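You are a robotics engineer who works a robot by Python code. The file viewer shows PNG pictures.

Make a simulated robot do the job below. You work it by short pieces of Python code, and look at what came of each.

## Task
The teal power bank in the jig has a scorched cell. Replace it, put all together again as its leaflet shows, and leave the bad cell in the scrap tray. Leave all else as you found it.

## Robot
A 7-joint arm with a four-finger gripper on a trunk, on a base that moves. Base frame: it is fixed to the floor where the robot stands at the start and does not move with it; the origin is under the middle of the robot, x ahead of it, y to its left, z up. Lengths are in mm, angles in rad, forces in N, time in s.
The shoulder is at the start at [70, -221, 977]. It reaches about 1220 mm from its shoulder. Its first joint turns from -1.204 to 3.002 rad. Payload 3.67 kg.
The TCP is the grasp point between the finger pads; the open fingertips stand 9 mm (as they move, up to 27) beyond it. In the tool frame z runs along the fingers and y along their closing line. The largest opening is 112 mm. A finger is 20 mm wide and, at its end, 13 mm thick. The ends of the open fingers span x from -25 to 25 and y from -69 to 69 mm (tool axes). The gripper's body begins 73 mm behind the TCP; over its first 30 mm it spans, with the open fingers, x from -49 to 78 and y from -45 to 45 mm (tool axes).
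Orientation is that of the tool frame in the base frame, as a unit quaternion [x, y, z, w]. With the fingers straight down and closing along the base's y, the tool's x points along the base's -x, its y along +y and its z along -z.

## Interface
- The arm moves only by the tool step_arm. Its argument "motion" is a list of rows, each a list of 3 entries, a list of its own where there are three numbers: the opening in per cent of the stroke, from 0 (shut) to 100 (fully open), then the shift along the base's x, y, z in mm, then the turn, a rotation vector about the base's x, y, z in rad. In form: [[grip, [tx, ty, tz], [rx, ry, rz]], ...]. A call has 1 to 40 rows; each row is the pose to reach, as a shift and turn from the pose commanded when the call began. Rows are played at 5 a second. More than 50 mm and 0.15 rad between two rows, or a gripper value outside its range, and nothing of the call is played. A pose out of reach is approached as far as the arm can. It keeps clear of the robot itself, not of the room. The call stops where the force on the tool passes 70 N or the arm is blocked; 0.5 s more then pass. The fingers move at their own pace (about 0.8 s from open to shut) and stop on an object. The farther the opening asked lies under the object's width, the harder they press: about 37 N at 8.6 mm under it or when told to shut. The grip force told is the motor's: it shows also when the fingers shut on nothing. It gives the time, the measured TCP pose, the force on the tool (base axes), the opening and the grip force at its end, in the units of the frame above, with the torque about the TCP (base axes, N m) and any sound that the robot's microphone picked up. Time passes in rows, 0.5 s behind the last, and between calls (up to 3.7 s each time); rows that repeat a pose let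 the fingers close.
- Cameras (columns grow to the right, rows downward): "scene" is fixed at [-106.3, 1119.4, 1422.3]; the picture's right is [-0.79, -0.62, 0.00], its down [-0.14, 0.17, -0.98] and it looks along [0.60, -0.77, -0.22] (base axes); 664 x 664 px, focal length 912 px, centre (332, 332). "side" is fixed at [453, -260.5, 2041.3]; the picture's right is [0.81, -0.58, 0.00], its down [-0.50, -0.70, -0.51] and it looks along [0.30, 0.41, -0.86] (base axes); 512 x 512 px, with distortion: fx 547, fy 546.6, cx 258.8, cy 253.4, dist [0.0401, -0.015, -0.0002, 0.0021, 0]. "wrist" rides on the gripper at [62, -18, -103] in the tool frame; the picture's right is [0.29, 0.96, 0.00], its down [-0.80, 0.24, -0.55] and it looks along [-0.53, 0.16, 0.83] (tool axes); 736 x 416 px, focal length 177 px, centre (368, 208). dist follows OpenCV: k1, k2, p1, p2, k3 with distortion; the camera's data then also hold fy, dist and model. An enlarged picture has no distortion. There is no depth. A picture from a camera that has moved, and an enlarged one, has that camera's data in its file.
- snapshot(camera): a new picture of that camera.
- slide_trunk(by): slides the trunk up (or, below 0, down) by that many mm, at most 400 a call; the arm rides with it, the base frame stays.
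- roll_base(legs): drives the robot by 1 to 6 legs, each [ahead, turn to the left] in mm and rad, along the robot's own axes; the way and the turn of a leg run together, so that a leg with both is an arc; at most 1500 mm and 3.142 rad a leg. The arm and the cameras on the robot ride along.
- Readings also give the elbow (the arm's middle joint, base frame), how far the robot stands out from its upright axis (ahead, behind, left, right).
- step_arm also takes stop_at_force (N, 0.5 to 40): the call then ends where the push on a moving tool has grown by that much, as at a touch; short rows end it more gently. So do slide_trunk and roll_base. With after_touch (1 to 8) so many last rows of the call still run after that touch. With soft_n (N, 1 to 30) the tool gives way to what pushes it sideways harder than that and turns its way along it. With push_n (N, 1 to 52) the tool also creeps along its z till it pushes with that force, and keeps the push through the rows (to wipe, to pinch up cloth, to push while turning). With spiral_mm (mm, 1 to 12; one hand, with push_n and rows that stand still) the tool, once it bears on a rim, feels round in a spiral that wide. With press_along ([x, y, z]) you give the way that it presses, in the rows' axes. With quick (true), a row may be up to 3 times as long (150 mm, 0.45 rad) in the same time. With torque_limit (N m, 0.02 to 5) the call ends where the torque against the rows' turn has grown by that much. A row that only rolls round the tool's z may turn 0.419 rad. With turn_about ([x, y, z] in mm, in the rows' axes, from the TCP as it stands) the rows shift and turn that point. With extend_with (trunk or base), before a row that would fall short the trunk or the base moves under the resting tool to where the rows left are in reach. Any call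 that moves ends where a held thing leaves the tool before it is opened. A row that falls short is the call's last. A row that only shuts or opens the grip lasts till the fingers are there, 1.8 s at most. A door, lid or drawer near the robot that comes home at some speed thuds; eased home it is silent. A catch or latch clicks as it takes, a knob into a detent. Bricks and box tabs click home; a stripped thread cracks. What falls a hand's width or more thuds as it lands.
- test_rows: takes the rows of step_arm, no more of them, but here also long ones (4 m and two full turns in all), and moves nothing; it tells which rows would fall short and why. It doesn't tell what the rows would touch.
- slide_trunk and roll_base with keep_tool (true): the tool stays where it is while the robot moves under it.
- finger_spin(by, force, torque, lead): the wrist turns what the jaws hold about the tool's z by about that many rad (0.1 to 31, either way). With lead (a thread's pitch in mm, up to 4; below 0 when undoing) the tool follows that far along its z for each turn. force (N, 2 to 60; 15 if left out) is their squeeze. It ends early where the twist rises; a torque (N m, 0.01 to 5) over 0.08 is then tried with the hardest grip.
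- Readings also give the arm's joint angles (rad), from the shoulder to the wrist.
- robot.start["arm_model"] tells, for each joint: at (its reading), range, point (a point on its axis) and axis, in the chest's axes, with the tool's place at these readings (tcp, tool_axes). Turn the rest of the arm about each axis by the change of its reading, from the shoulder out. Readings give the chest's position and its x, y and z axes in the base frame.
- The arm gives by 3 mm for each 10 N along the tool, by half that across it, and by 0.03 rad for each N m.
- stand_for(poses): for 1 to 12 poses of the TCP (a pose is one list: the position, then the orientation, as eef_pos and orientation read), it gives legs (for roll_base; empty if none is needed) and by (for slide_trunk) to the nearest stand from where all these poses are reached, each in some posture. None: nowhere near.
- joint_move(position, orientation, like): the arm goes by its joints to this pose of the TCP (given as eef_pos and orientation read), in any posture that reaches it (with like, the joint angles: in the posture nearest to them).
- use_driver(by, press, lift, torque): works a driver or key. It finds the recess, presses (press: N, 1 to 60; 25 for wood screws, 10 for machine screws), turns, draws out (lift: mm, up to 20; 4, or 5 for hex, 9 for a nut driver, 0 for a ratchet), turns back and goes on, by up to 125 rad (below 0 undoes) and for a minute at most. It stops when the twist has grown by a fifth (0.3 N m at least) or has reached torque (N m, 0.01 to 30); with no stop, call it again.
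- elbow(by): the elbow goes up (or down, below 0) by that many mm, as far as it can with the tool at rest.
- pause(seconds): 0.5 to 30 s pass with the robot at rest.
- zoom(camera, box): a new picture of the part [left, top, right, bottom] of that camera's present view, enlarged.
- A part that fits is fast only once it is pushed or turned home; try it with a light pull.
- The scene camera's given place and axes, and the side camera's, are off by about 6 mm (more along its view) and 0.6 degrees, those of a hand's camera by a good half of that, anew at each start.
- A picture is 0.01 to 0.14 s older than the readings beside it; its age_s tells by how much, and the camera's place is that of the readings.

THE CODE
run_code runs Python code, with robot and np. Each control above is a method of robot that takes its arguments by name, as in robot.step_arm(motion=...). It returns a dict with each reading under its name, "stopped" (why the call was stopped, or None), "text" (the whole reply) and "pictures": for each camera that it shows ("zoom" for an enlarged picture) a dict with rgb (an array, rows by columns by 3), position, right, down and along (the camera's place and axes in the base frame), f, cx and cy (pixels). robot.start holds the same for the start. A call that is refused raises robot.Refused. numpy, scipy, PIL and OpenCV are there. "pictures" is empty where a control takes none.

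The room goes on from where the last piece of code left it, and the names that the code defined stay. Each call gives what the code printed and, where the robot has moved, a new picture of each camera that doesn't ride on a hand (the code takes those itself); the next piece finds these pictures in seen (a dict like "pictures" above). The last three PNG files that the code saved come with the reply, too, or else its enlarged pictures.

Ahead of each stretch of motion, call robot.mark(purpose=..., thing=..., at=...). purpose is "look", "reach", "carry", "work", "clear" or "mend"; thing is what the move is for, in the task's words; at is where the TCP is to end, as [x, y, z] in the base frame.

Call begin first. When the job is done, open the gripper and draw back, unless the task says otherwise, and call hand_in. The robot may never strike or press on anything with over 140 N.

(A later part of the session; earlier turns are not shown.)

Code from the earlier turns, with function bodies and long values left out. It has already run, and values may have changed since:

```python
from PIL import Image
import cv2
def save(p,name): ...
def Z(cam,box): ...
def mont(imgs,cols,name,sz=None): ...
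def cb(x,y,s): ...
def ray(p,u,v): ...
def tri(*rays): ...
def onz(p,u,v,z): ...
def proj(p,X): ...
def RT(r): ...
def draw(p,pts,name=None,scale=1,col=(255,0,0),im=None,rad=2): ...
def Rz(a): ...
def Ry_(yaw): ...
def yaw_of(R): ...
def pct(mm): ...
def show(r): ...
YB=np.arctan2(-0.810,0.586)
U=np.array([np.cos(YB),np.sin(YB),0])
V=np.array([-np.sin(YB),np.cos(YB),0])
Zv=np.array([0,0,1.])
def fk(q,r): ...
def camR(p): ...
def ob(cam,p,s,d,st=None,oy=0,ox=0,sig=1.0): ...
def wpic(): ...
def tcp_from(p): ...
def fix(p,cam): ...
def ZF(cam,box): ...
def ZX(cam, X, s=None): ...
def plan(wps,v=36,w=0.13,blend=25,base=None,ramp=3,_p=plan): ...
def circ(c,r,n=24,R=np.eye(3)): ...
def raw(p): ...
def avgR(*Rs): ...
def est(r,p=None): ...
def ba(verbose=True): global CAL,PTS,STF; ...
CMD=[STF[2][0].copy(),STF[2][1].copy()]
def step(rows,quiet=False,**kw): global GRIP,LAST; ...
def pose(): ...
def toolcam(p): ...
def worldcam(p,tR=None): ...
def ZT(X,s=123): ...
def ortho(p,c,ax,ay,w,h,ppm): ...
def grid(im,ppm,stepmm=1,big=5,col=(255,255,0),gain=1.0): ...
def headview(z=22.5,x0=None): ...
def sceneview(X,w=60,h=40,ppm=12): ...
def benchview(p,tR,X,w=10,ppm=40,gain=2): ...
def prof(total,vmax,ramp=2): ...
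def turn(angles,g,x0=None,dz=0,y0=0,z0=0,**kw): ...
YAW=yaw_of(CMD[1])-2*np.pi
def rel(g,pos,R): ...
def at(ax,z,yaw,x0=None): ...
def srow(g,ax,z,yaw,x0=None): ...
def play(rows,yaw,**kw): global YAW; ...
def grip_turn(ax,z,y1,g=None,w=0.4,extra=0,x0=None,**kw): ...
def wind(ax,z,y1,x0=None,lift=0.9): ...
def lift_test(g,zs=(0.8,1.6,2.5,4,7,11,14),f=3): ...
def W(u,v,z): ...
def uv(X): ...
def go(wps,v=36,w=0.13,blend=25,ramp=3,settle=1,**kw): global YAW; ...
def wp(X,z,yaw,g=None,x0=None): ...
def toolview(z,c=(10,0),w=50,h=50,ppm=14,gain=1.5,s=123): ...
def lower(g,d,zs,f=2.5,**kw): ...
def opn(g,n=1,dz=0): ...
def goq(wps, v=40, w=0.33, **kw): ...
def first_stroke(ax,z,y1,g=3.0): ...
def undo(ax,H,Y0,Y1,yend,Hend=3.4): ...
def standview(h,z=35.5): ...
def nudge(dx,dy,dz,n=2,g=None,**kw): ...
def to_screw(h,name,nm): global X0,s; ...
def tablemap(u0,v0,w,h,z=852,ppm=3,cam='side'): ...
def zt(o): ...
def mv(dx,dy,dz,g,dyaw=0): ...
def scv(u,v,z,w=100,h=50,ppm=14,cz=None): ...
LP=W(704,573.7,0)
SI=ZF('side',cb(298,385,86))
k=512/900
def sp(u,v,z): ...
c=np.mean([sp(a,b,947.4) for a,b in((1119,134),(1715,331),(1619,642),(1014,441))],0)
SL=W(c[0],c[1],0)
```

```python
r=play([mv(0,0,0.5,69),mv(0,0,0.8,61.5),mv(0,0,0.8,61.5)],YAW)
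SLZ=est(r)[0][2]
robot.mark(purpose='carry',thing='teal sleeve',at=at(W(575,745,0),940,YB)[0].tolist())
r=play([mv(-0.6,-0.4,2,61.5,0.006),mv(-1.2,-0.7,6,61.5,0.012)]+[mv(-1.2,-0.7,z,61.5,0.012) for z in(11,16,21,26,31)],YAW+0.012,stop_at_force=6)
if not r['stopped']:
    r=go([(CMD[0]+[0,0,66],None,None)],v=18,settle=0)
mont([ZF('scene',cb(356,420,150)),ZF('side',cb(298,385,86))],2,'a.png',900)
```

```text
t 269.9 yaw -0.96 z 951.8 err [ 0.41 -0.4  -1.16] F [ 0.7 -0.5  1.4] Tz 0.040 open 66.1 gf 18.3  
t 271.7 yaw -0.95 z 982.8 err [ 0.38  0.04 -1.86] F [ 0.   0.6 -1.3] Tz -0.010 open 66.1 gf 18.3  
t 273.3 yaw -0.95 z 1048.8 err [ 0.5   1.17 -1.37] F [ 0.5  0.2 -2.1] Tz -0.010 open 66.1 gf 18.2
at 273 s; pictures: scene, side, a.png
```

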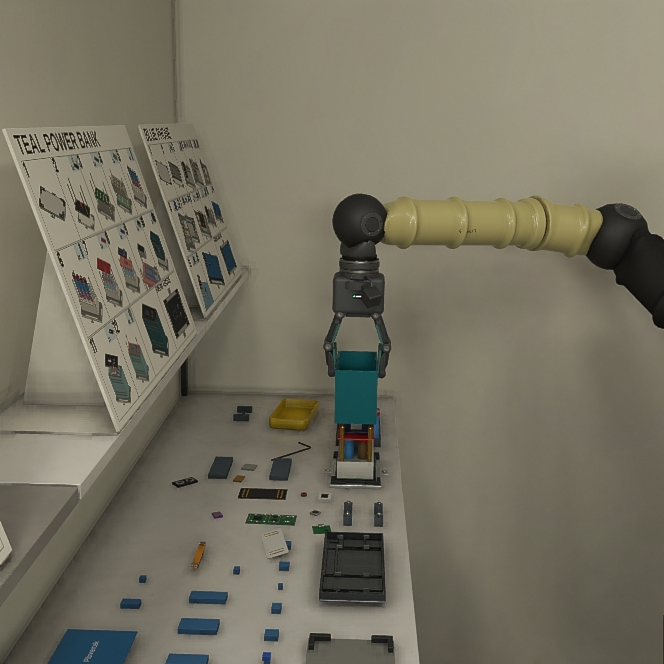

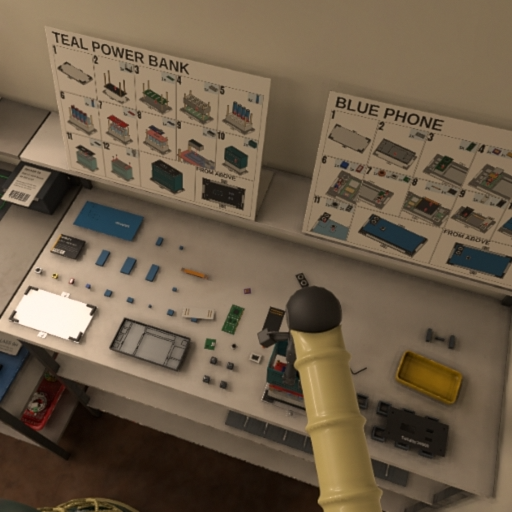

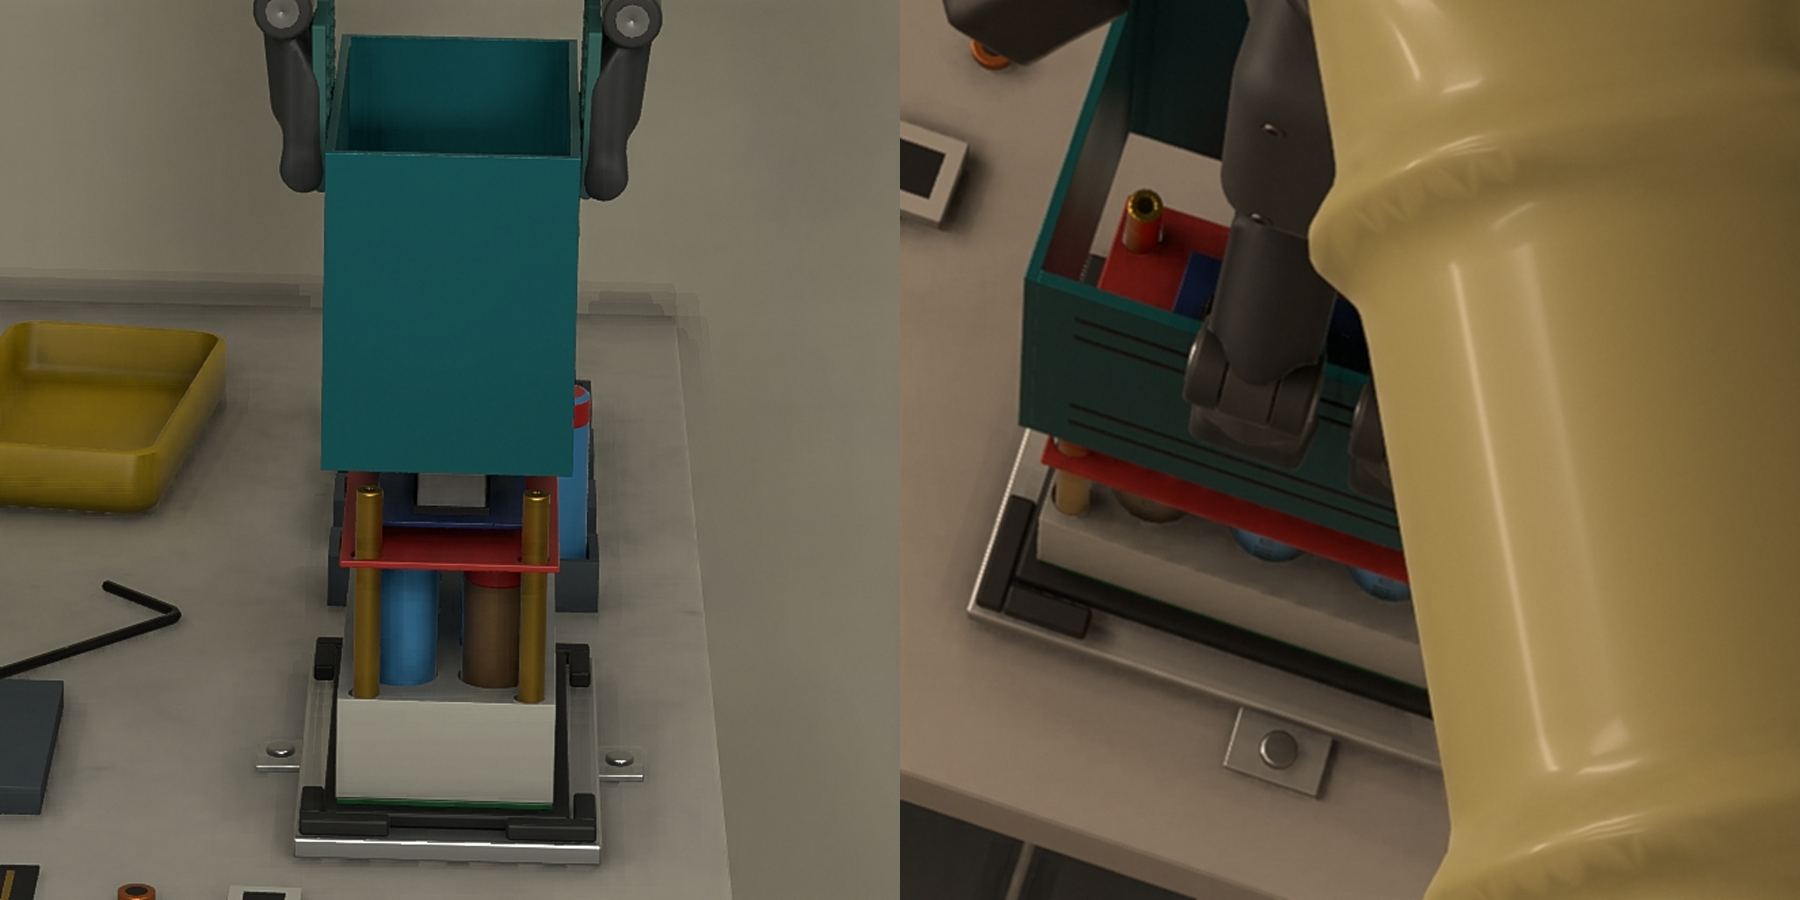

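```python
SP=W(572,744,0);print(SLZ)
r=go([wp(W(450,590,0),1056,YB),wp(W(500,690,0),1050,YB),wp(SP,985,YB),wp(SP,948,YB)],blend=20,settle=0)
r=lower(61.5,[0,0,0],(2,4,5.4,6.6,7.8,9,10.2,11.5),f=3)
mont([ZF('scene',cb(260,400,200)),ZF('side',cb(298,385,86))],2,'a.png',900)
```

```text
950.6353587851819
t 275.9 yaw -0.94 z 948.0 err [ 0.81  1.73 -1.55] F [-0.5 -0.1 -1.4] Tz -0.010 open 66.1 gf 18.1  
t 277.8 yaw -0.95 z 939.3 err [0. 0. 0.] F [-0.7  0.8 -0.9] Tz 0.010 open 66.1 gf 18.4 stopped in row 7: the force on the tool changed by as much as was asked; the commanded pose now lies on the row's line, as far along as the tool got ["stopped in row 7: the force on the tool changed by as much as was asked; the commanded pose now lies on the row's line, as far along as the tool got"]
at 278 s; pictures: scene, side, a.png
```

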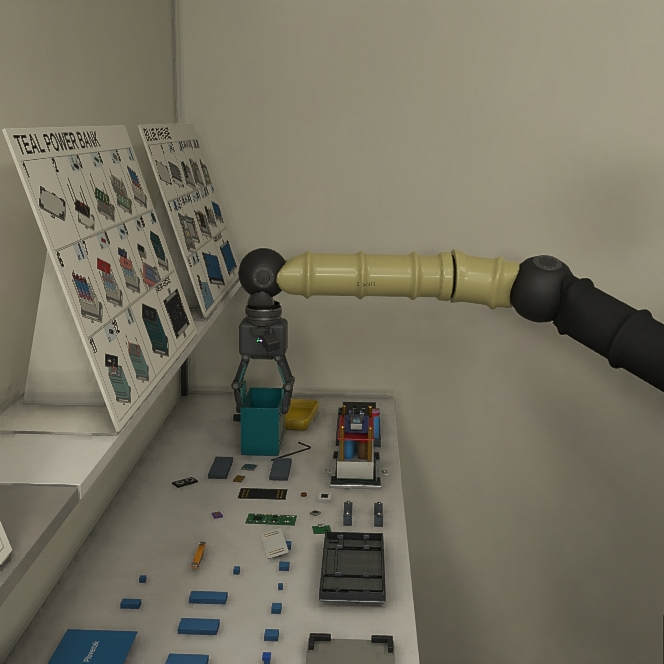

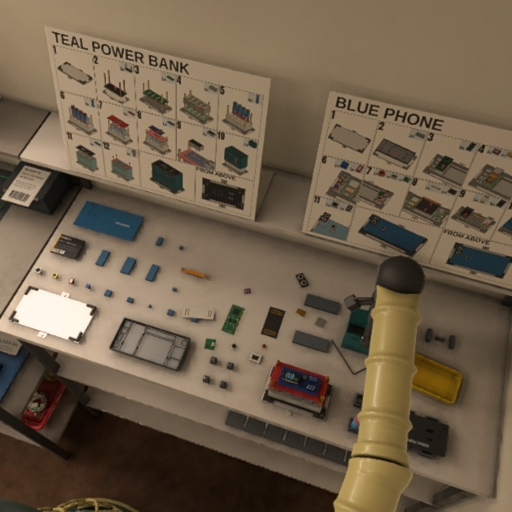

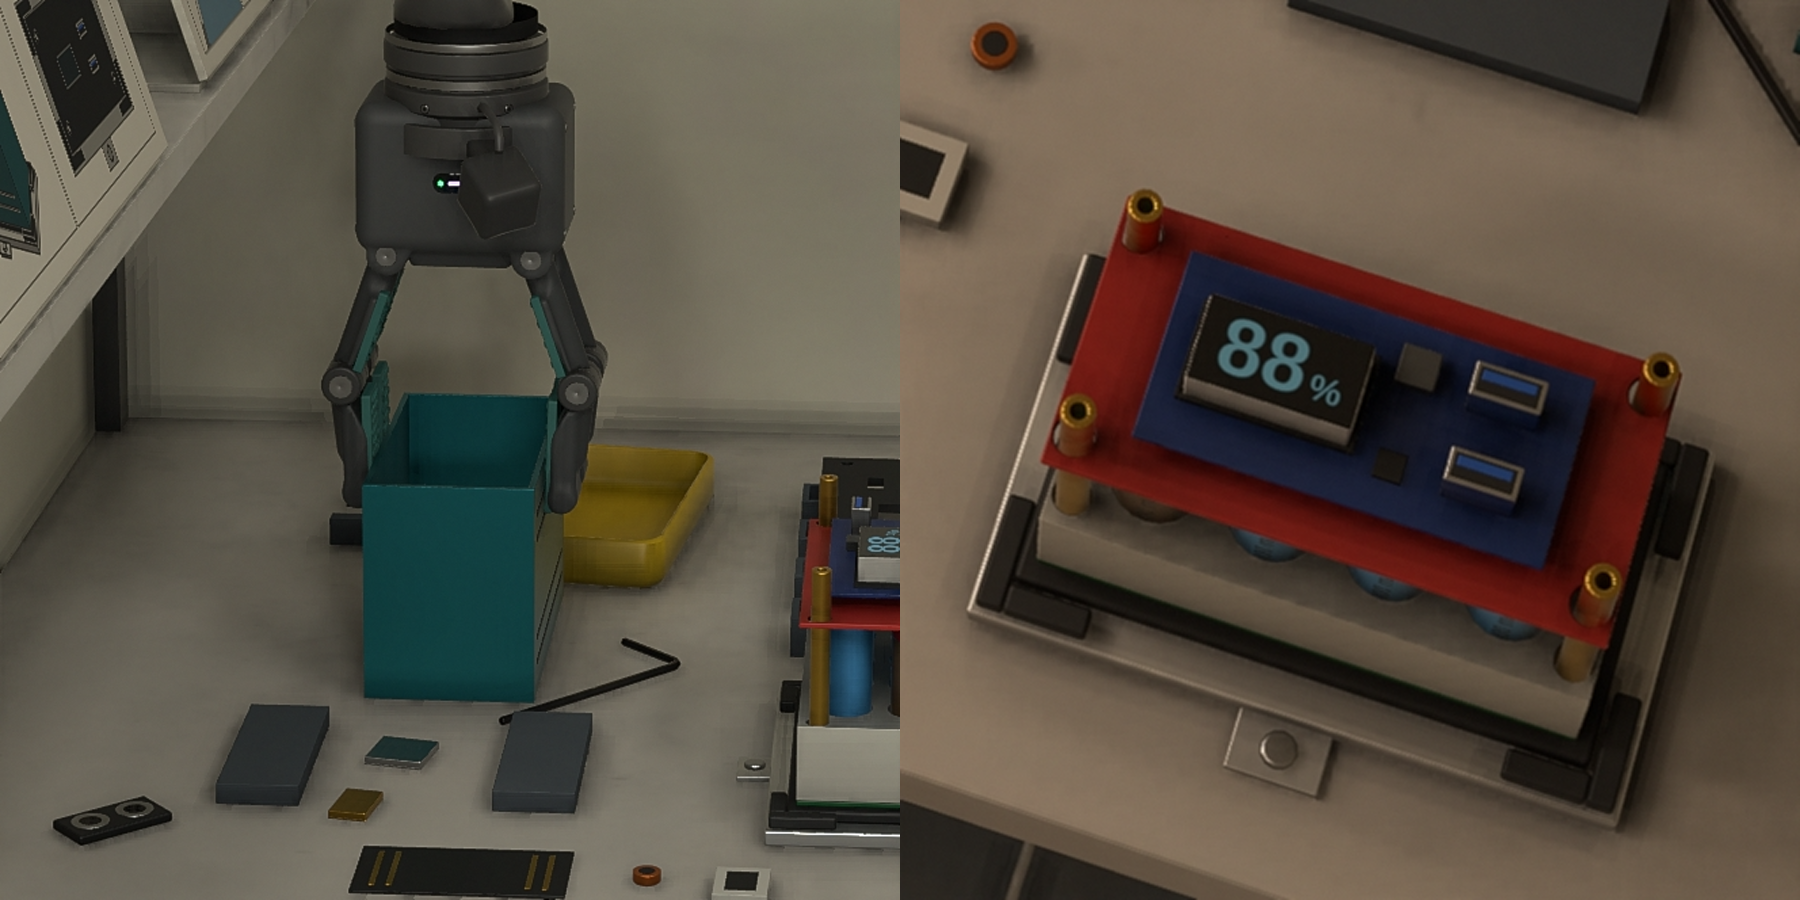

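```python
SLSET=CMD[0].copy()
SJ=ZF('side',cb(298,385,86));CJ=ZF('scene',cb(356,445,111))
Image.fromarray(cv2.resize(CJ['rgb'],None,fx=2,fy=2,interpolation=cv2.INTER_CUBIC)).save('a.png')
Image.fromarray(cv2.resize(np.clip(SJ['rgb']*1.4,0,255).astype(np.uint8),None,fx=2.5,fy=2.5,interpolation=cv2.INTER_CUBIC)).save('b.png')
```

```text
at 278 s; pictures: a.png, b.png
```

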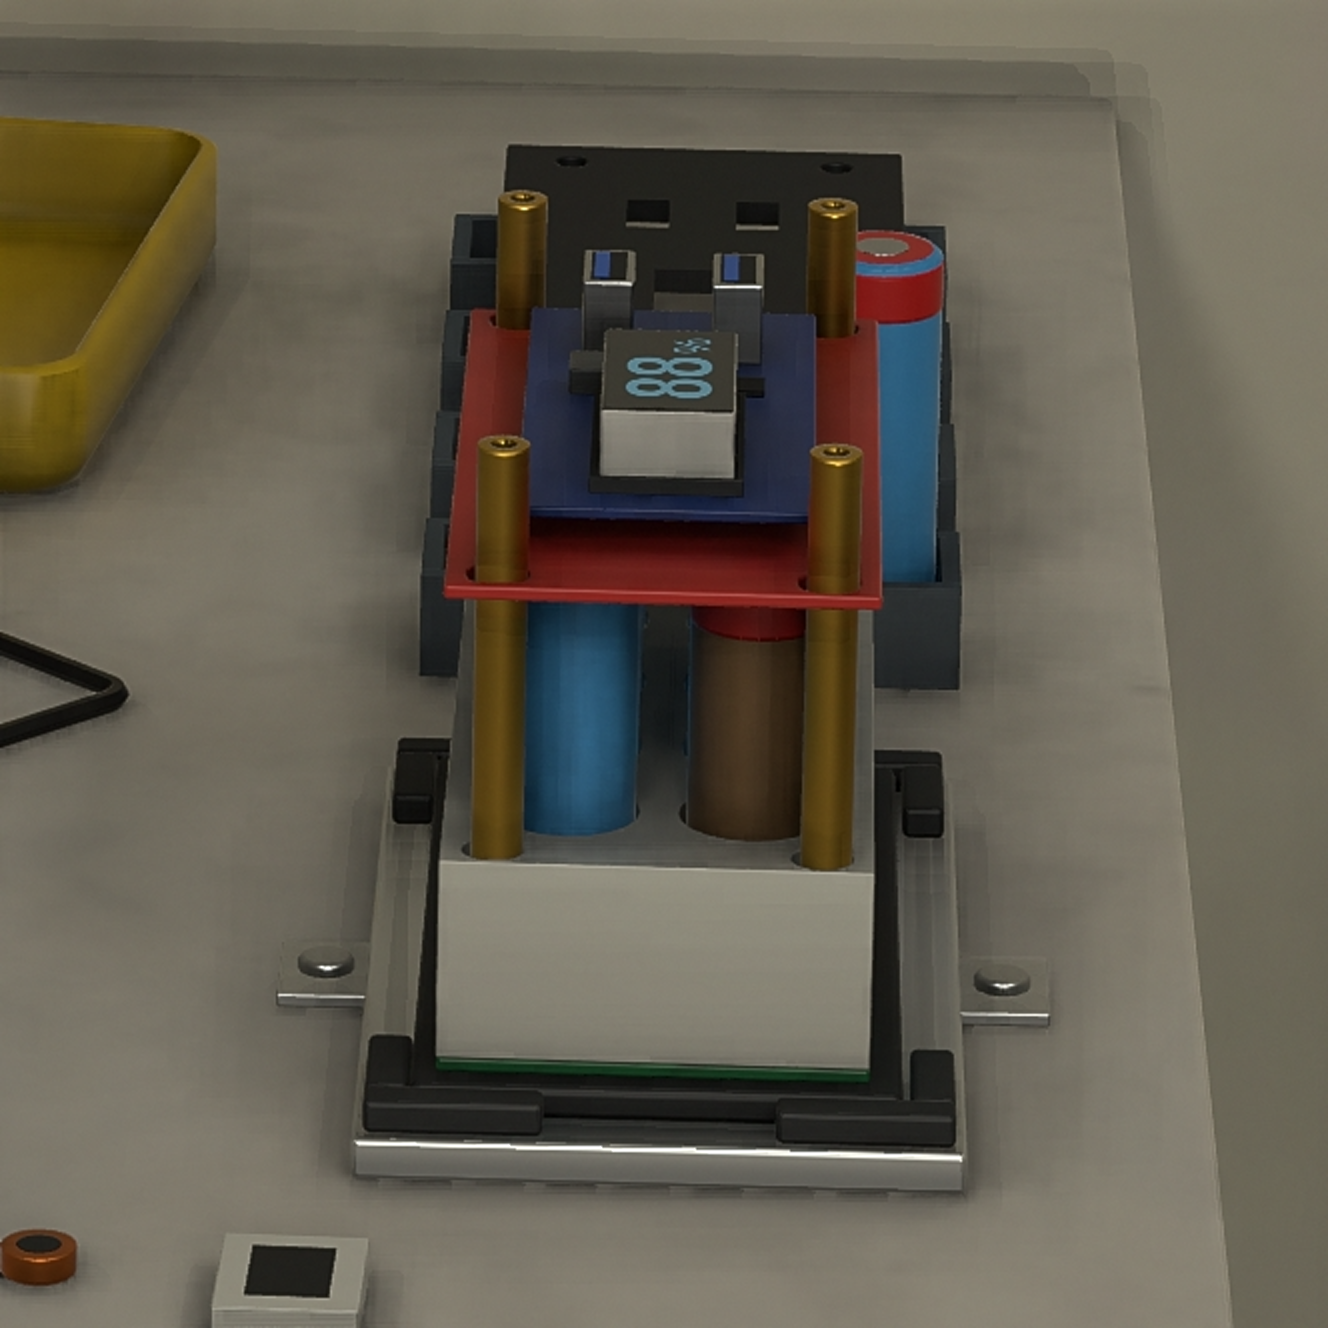

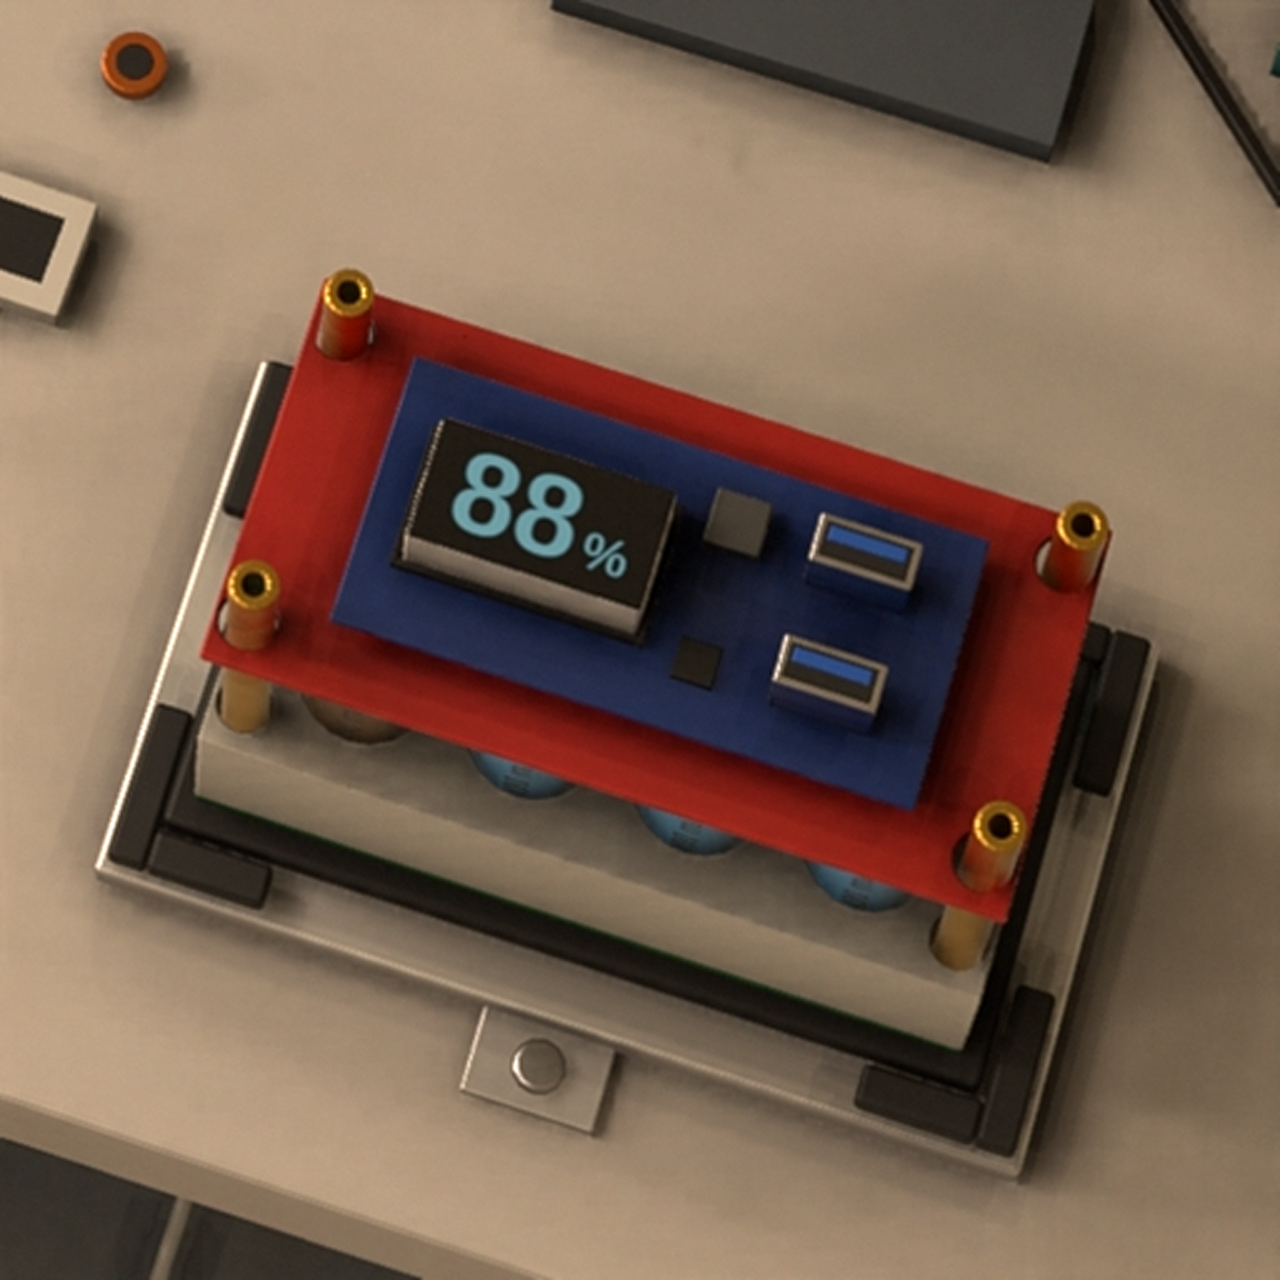

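```python
def T2(a,b):
    X,e=tri(ray(SJ,a[0]/2.5,a[1]/2.5),ray(CJ,b[0]/2,b[1]/2));return uv(X),round(e[0],2)
for nm,a,b in[('pFL',(348,291),(503,442)),('pNL',(253,583),(836,452)),('pFR',(1082,525),(522,197)),('pNR',(999,825),(833,205)),
 ('redNL',(202,655),(881,597)),('redFR',(1110,533),(471,309)),('redNR',(1005,917),(878,321)),('blueNL',(332,616),(812,515)),('blueFR',(988,542),(533,308)),('blueNR',(915,804),(816,314)),
 ('dispFL',(442,418),(601,409)),('dispNL',(404,530),(735,413)),('dispFR',(677,494),(605,329)),('holdNL',(197,735),(873,873)),('holdNLb',(196,795),(868,1070)),('baseNL',(163,806),(903,1100)),('jigNL',(97,863),(962,1155))]:
    print(nm,*T2(a,b))
def onu(p,x,y,u):
    o,d=ray(p,x,y);return uv(o+d*(u-o@U)/(d@U))
print('redFL',onu(CJ,445/2,586/2,386.7))
for x,y in((689,810),(637,805),(524,805),(805,815),(478,450),(530,450),(810,460),(862,460),(467,575),(530,575),(799,584),(862,584)):print(onu(CJ,x/2,y/2,408.5 if y>700 else 392.1))
for x,y in((357,743),(527,799),(695,855),(865,911)):print(uv(onz(SJ,x/2.5,y/2.5,890)))
print('new cell',onu(CJ,881/2,246/2,580.3),onu(CJ,943/2,255/2,580.3))
```

```text
pFL [392.19 599.71 948.61] 0.01
pNL [392.16 555.88 948.41] 0.06
pFR [497.84 599.55 948.5 ] 0.13
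pNR [497.7  555.72 948.52] 0.02
redNL [387.14 549.56 930.21] 0.07
redFR [502.24 606.34 930.14] 0.4
redNR [502.06 549.15 930.13] 0.26
blueNL [402.96 558.74 935.78] 0.08
blueFR [486.32 597.51 935.9 ] 0.14
blueNR [486.27 558.26 936.25] 0.4
dispFL [409.89 586.9  947.4 ] 0.17
dispNL [409.53 569.48 947.6 ] 0.31
dispFR [443.78 586.83 947.27] 0.24
holdNL [386.93 549.73 891.67] 0.12
holdNLb [387.34 549.54 863.58] 0.06
baseNL [383.01 545.93 861.58] 1.04
jigNL [376.15 537.24 856.6 ] 0.16
redFL [386.7  606.94 930.34]
[408.5  574.17 891.54]
[408.5  581.17 892.06]
[408.5  596.37 891.64]
[408.5  558.57 891.26]
[392.1  603.01 947.45]
[392.1  596.15 947.63]
[392.1  559.22 947.21]
[392.1  552.37 947.4 ]
[392.1  604.18 930.  ]
[392.1  595.85 930.22]
[392.1  560.28 929.92]
[392.1  551.96 930.15]
[408.85 556.4  890.  ]
[434.19 556.29 890.  ]
[459.08 556.09 890.  ]
[484.06 555.98 890.  ]
new cell [580.3  547.44 915.75] [580.3  538.17 914.58]
at 278 s; pictures: none, as the robot has not moved
```

```python
robot.mark(purpose='clear',thing='teal sleeve',at=(CMD[0]+[0,0,35]).tolist())
opn(75,1,0)
RB=W(444.65,577.9,0)
robot.mark(purpose='reach',thing='red board with blue board and display',at=[RB[0],RB[1],950.7])
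r=go([wp(SP,982,YB,76),wp(W(520,680,0),992,YB,74),wp(RB,990,YB,70),wp(RB,951,YB,67)],blend=18,settle=1)
Image.fromarray(toolview(951-930.2,(0,0),100,150,6,s=400)).save('a.png')
Image.fromarray(scv(419.6,578,930.2)).save('b.png')
```

```text
t 278.5 yaw -0.95 z 939.3 err [ 0.19 -0.56  0.02] F [ 0.1  0.  -1.2] Tz 0.000 open 74.8 gf 0.2  
t 281.2 yaw -0.94 z 951.0 err [-0.22 -0.31 -1.65] F [-0.4 -0.2  0.2] Tz -0.020 open 67.3 gf 0.0
at 281 s; pictures: scene, side, a.png, b.png
```

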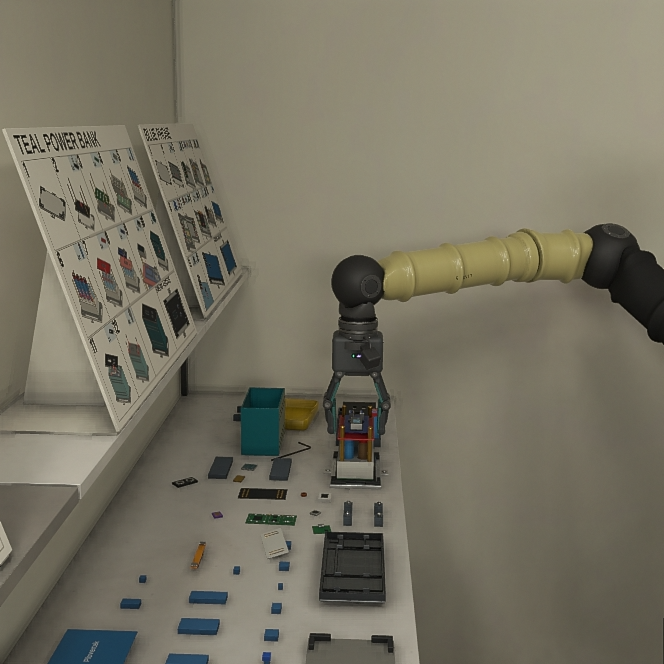

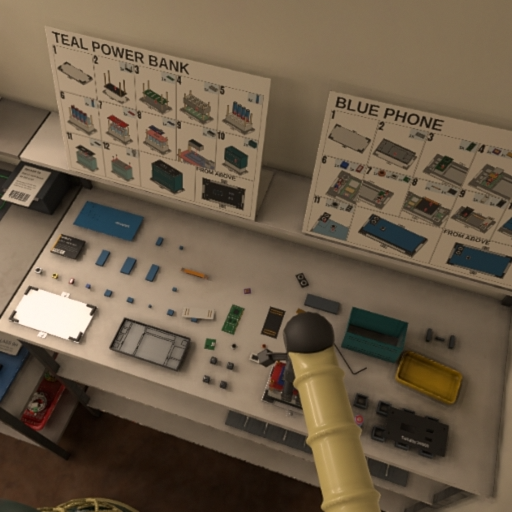

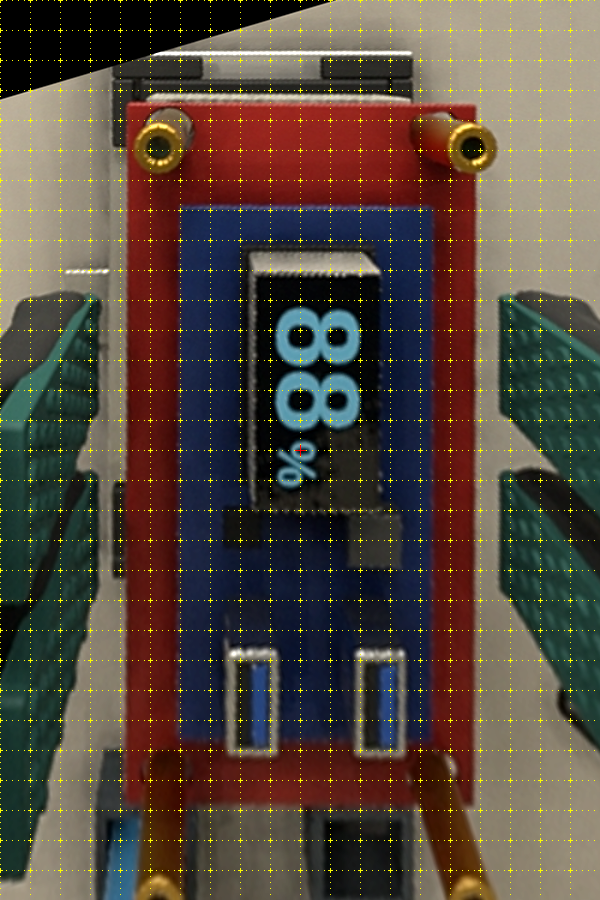

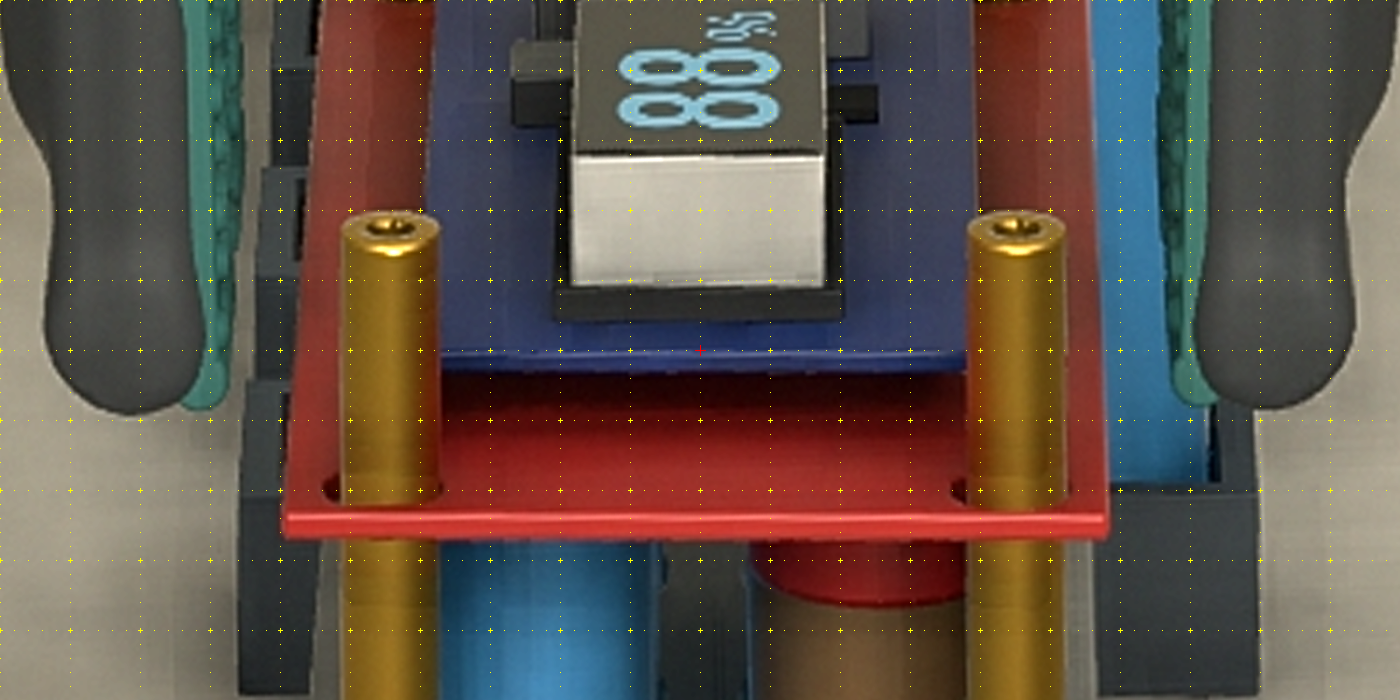

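```python
r=play([mv(0,0,0.4,60),mv(0,0,0.7,53.5),mv(0,0,0.7,53.5)],YAW)
RBZ=est(r)[0];print(RBZ,uv(RBZ))
robot.mark(purpose='carry',thing='red board with blue board and display',at=at(W(439,698.5,0),882,YB)[0].tolist())
r=play([mv(-0.3,-0.2,z,53.5) for z in(1,2.5,5,9,14,19,24,28)],YAW,stop_at_force=7)
mont([ZF('scene',cb(356,440,111))],1,'a.png',1100)
```

```text
t 282.4 yaw -0.94 z 951.7 err [ 0.2  -0.81 -1.39] F [ 0.7  0.5 -0.6] Tz -0.020 open 58.3 gf 15.0  
[729.05 -22.33 950.31] [445.42 577.59 950.31]
t 284.5 yaw -0.94 z 979.7 err [ 0.6  -0.97 -0.96] F [-0.4  0.  -0.6] Tz -0.010 open 58.3 gf 14.2
at 284 s; pictures: scene, side, a.png
```

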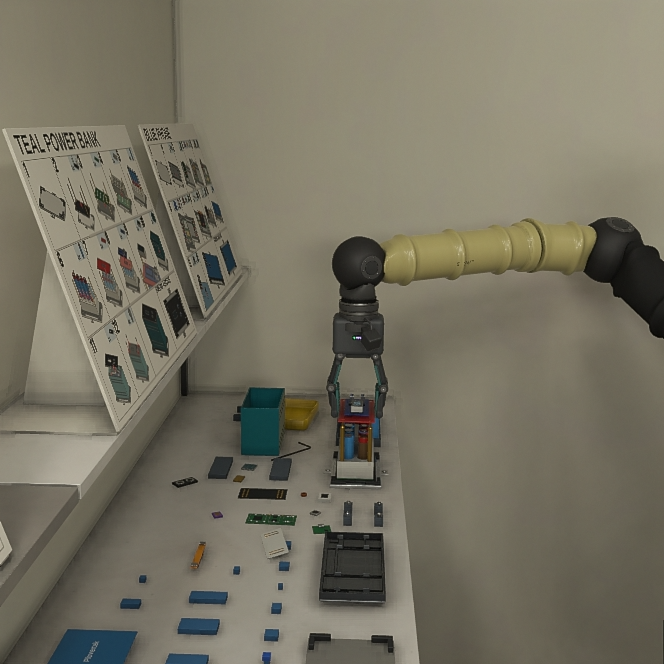

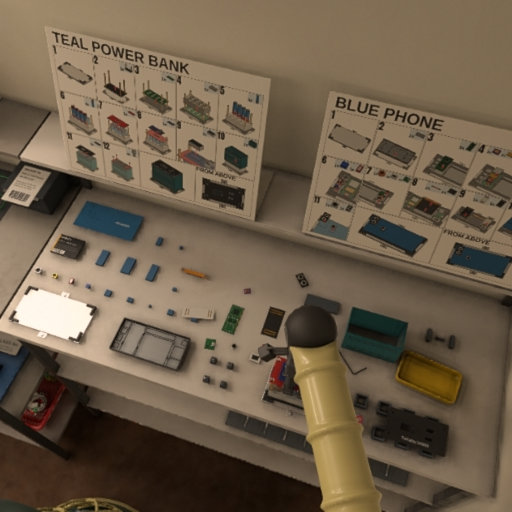

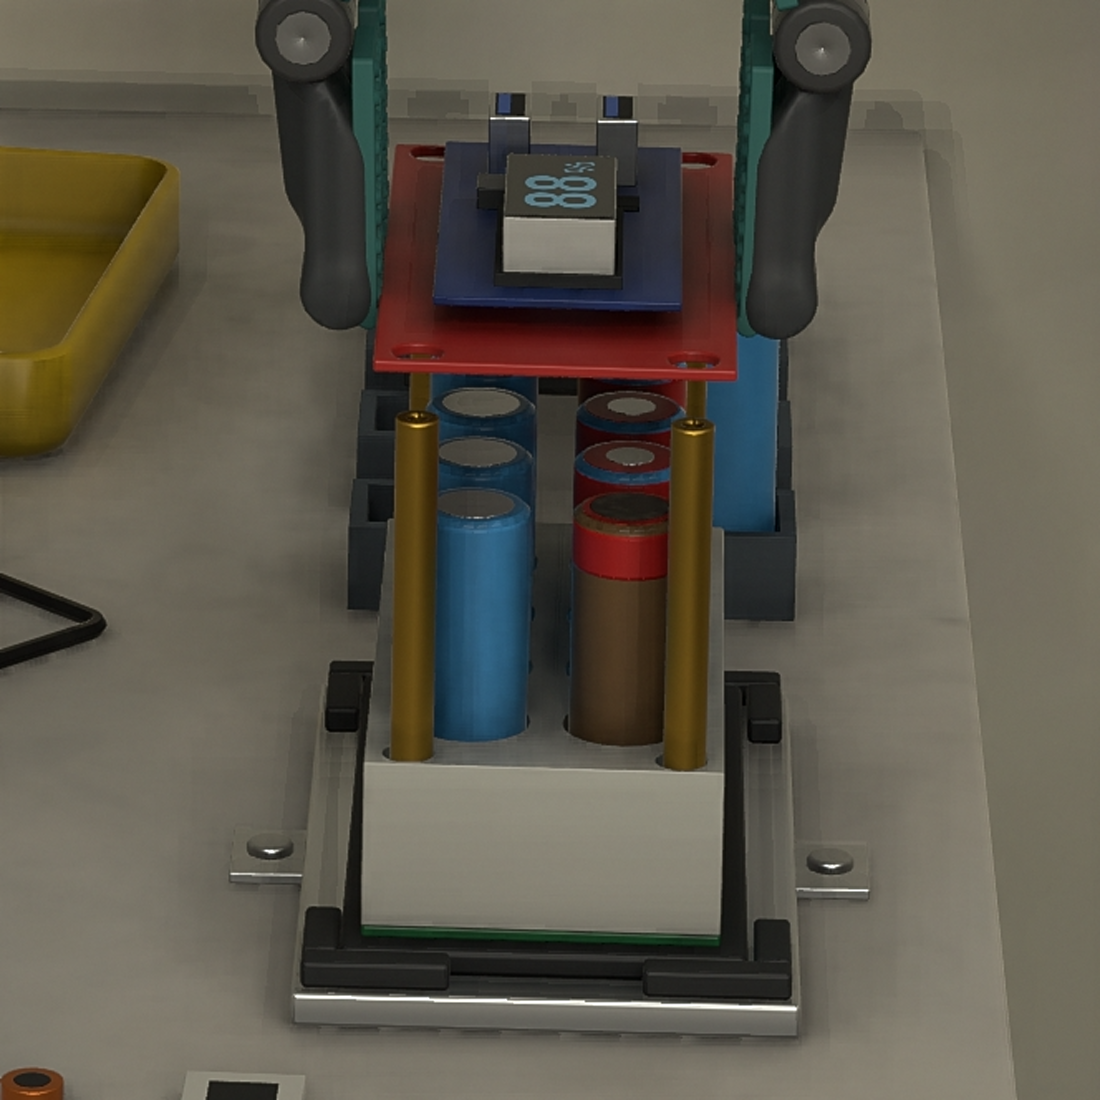

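```python
RP=W(439,699,0)
r=go([wp(W(444,590,0),984,YB),wp(W(440,690,0),978,YB),wp(RP,940,YB),wp(RP,888,YB)],blend=18,settle=0)
r=lower(53.5,[0,0,0],(2,3.5,4.7,5.9,7.1,8.3,9.5),f=2.5)
Image.fromarray(scv(414,699,865,110,60,12)).save('a.png')
Image.fromarray(tablemap(445,578,130,90,928.3,10)).save('b.png')
```

```text
t 286.6 yaw -0.94 z 888.0 err [-1.09 -1.83 -0.4 ] F [-0.6  0.6 -1.6] Tz -0.010 open 58.3 gf 14.8  
t 288.8 yaw -0.94 z 879.6 err [0. 0. 0.] F [ 0.1 -0.5  1.6] Tz -0.020 open 58.3 gf 14.5 stopped in row 7: the force on the tool changed by as much as was asked; the commanded pose now lies on the row's line, as far along as the tool got ["stopped in row 7: the force on the tool changed by as much as was asked; the commanded pose now lies on the row's line, as far along as the tool got"]
at 289 s; pictures: scene, side, a.png, b.png
```

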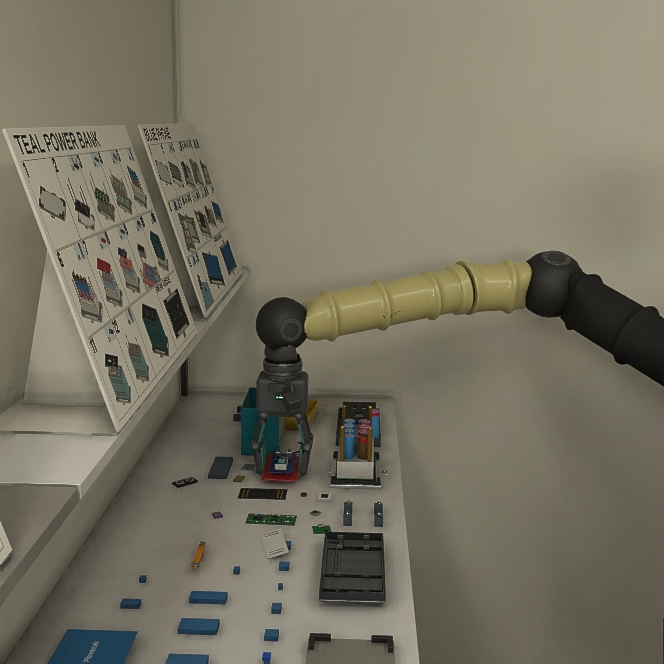

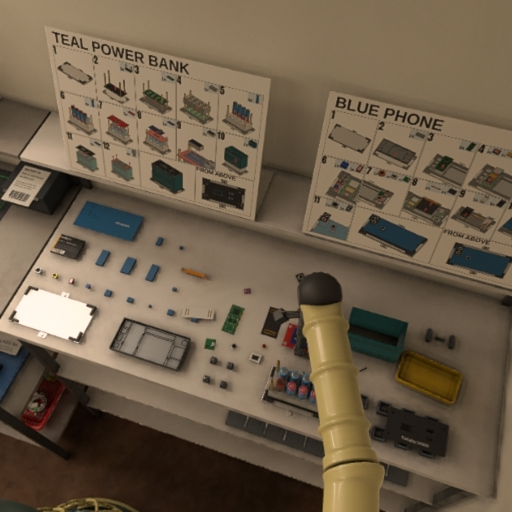

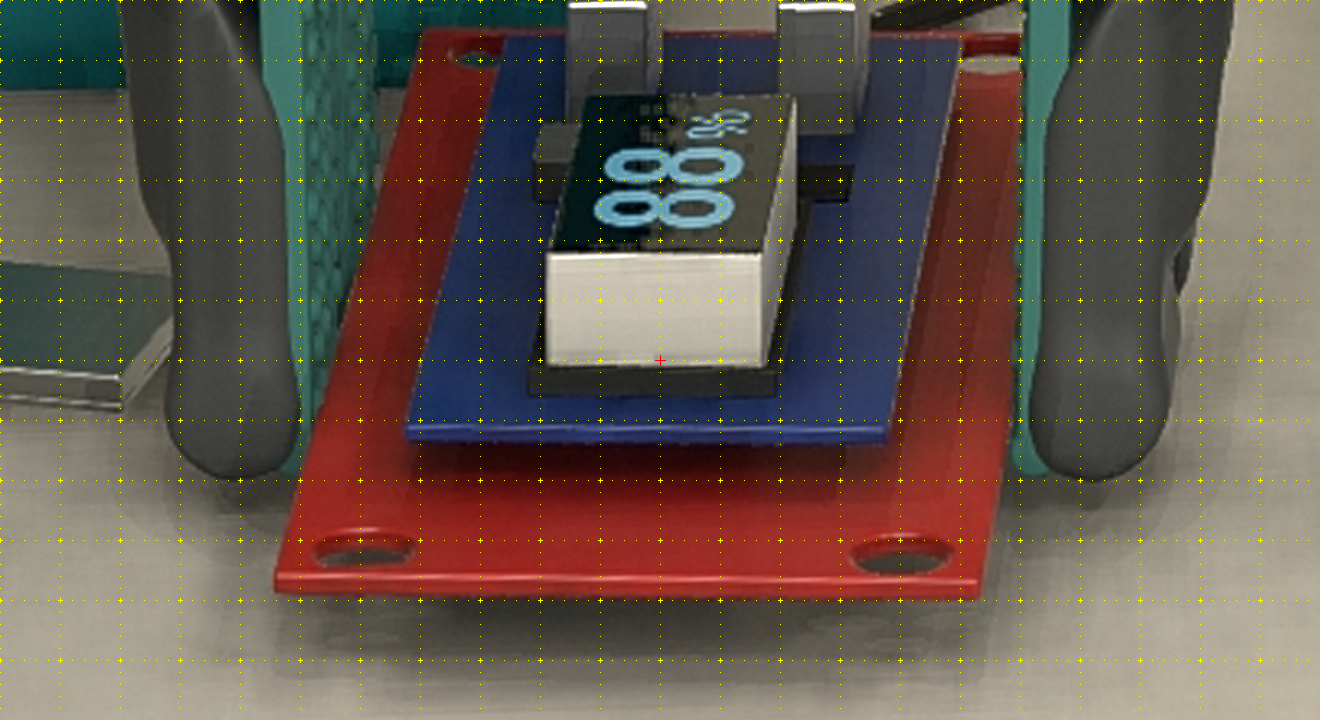

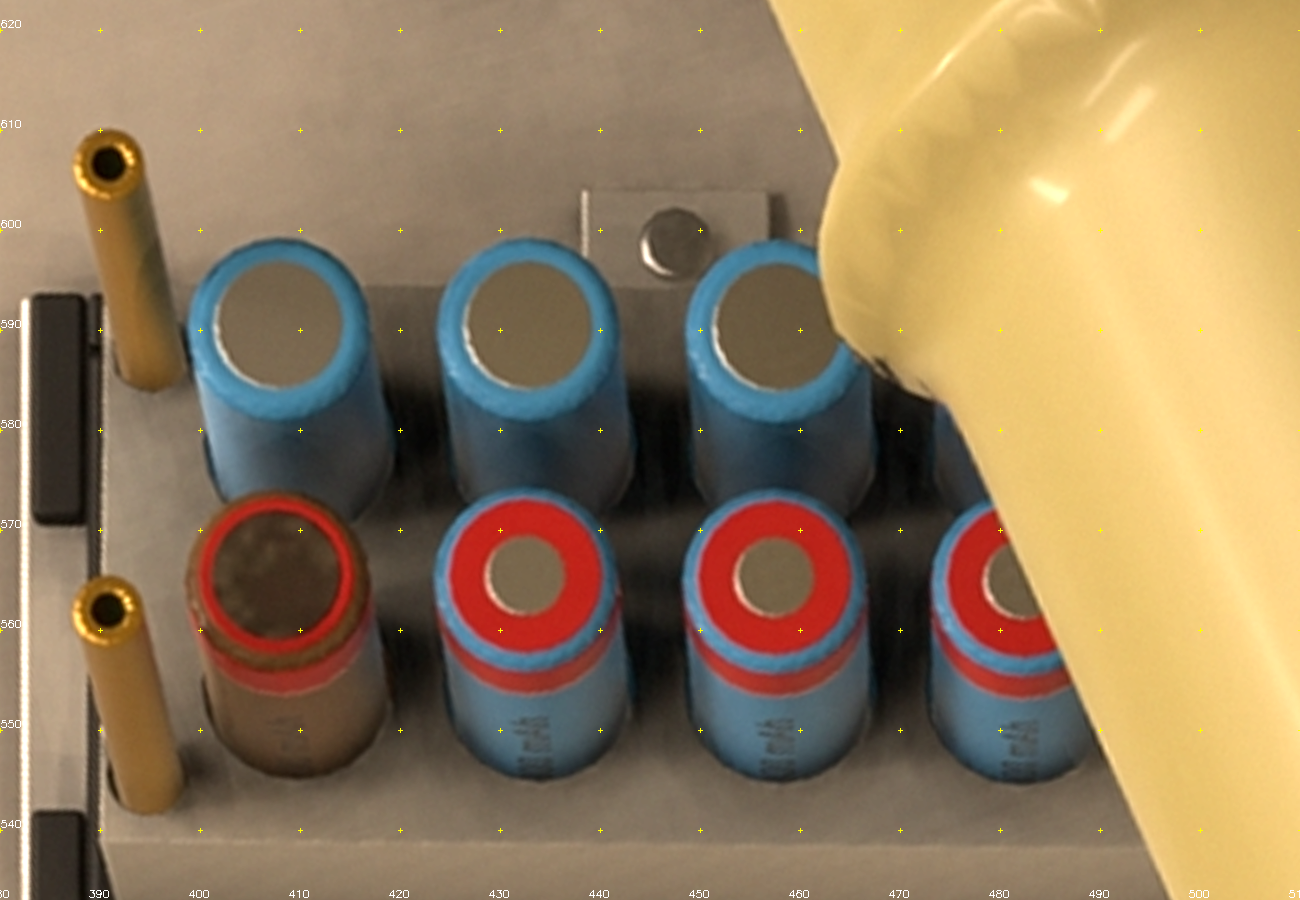

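```python
RPSET=CMD[0].copy()
robot.mark(purpose='clear',thing='red board with blue board and display',at=(CMD[0]+[0,0,40]).tolist())
opn(65,1,0)
CB=W(407.8,565.4,928.4);YC=YB+np.pi/4-np.pi
p0=CMD[0].copy();X0=20.5
robot.mark(purpose='reach',thing='scorched cell',at=at(CB,935,YC)[0].tolist())
q0=p0+CMD[1]@np.array([X0,0,0])
r=goq([(q0,930,YB,66),(W(415,670,0),995,-1.5,50),(CB,995,YC,27),(CB,958,YC,27)],blend=16,w=0.3)
mont([toolview(958-928.4,(10,0),70,80,10,s=200),scv(407.8,565.4,928.4,90,70,10)],2,'a.png')
```

```text
t 289.3 yaw -0.94 z 879.6 err [ 0.46 -0.32 -0.04] F [-0.3  0.5 -0.1] Tz 0.020 open 65.1 gf 0.1  
t 292.9 yaw -3.30 z 958.0 err [0.39 1.25 2.17] F [ 0.  -0.6  0.3] Tz 0.002 open 27.0 gf 0.0
at 293 s; pictures: scene, side, a.png
```

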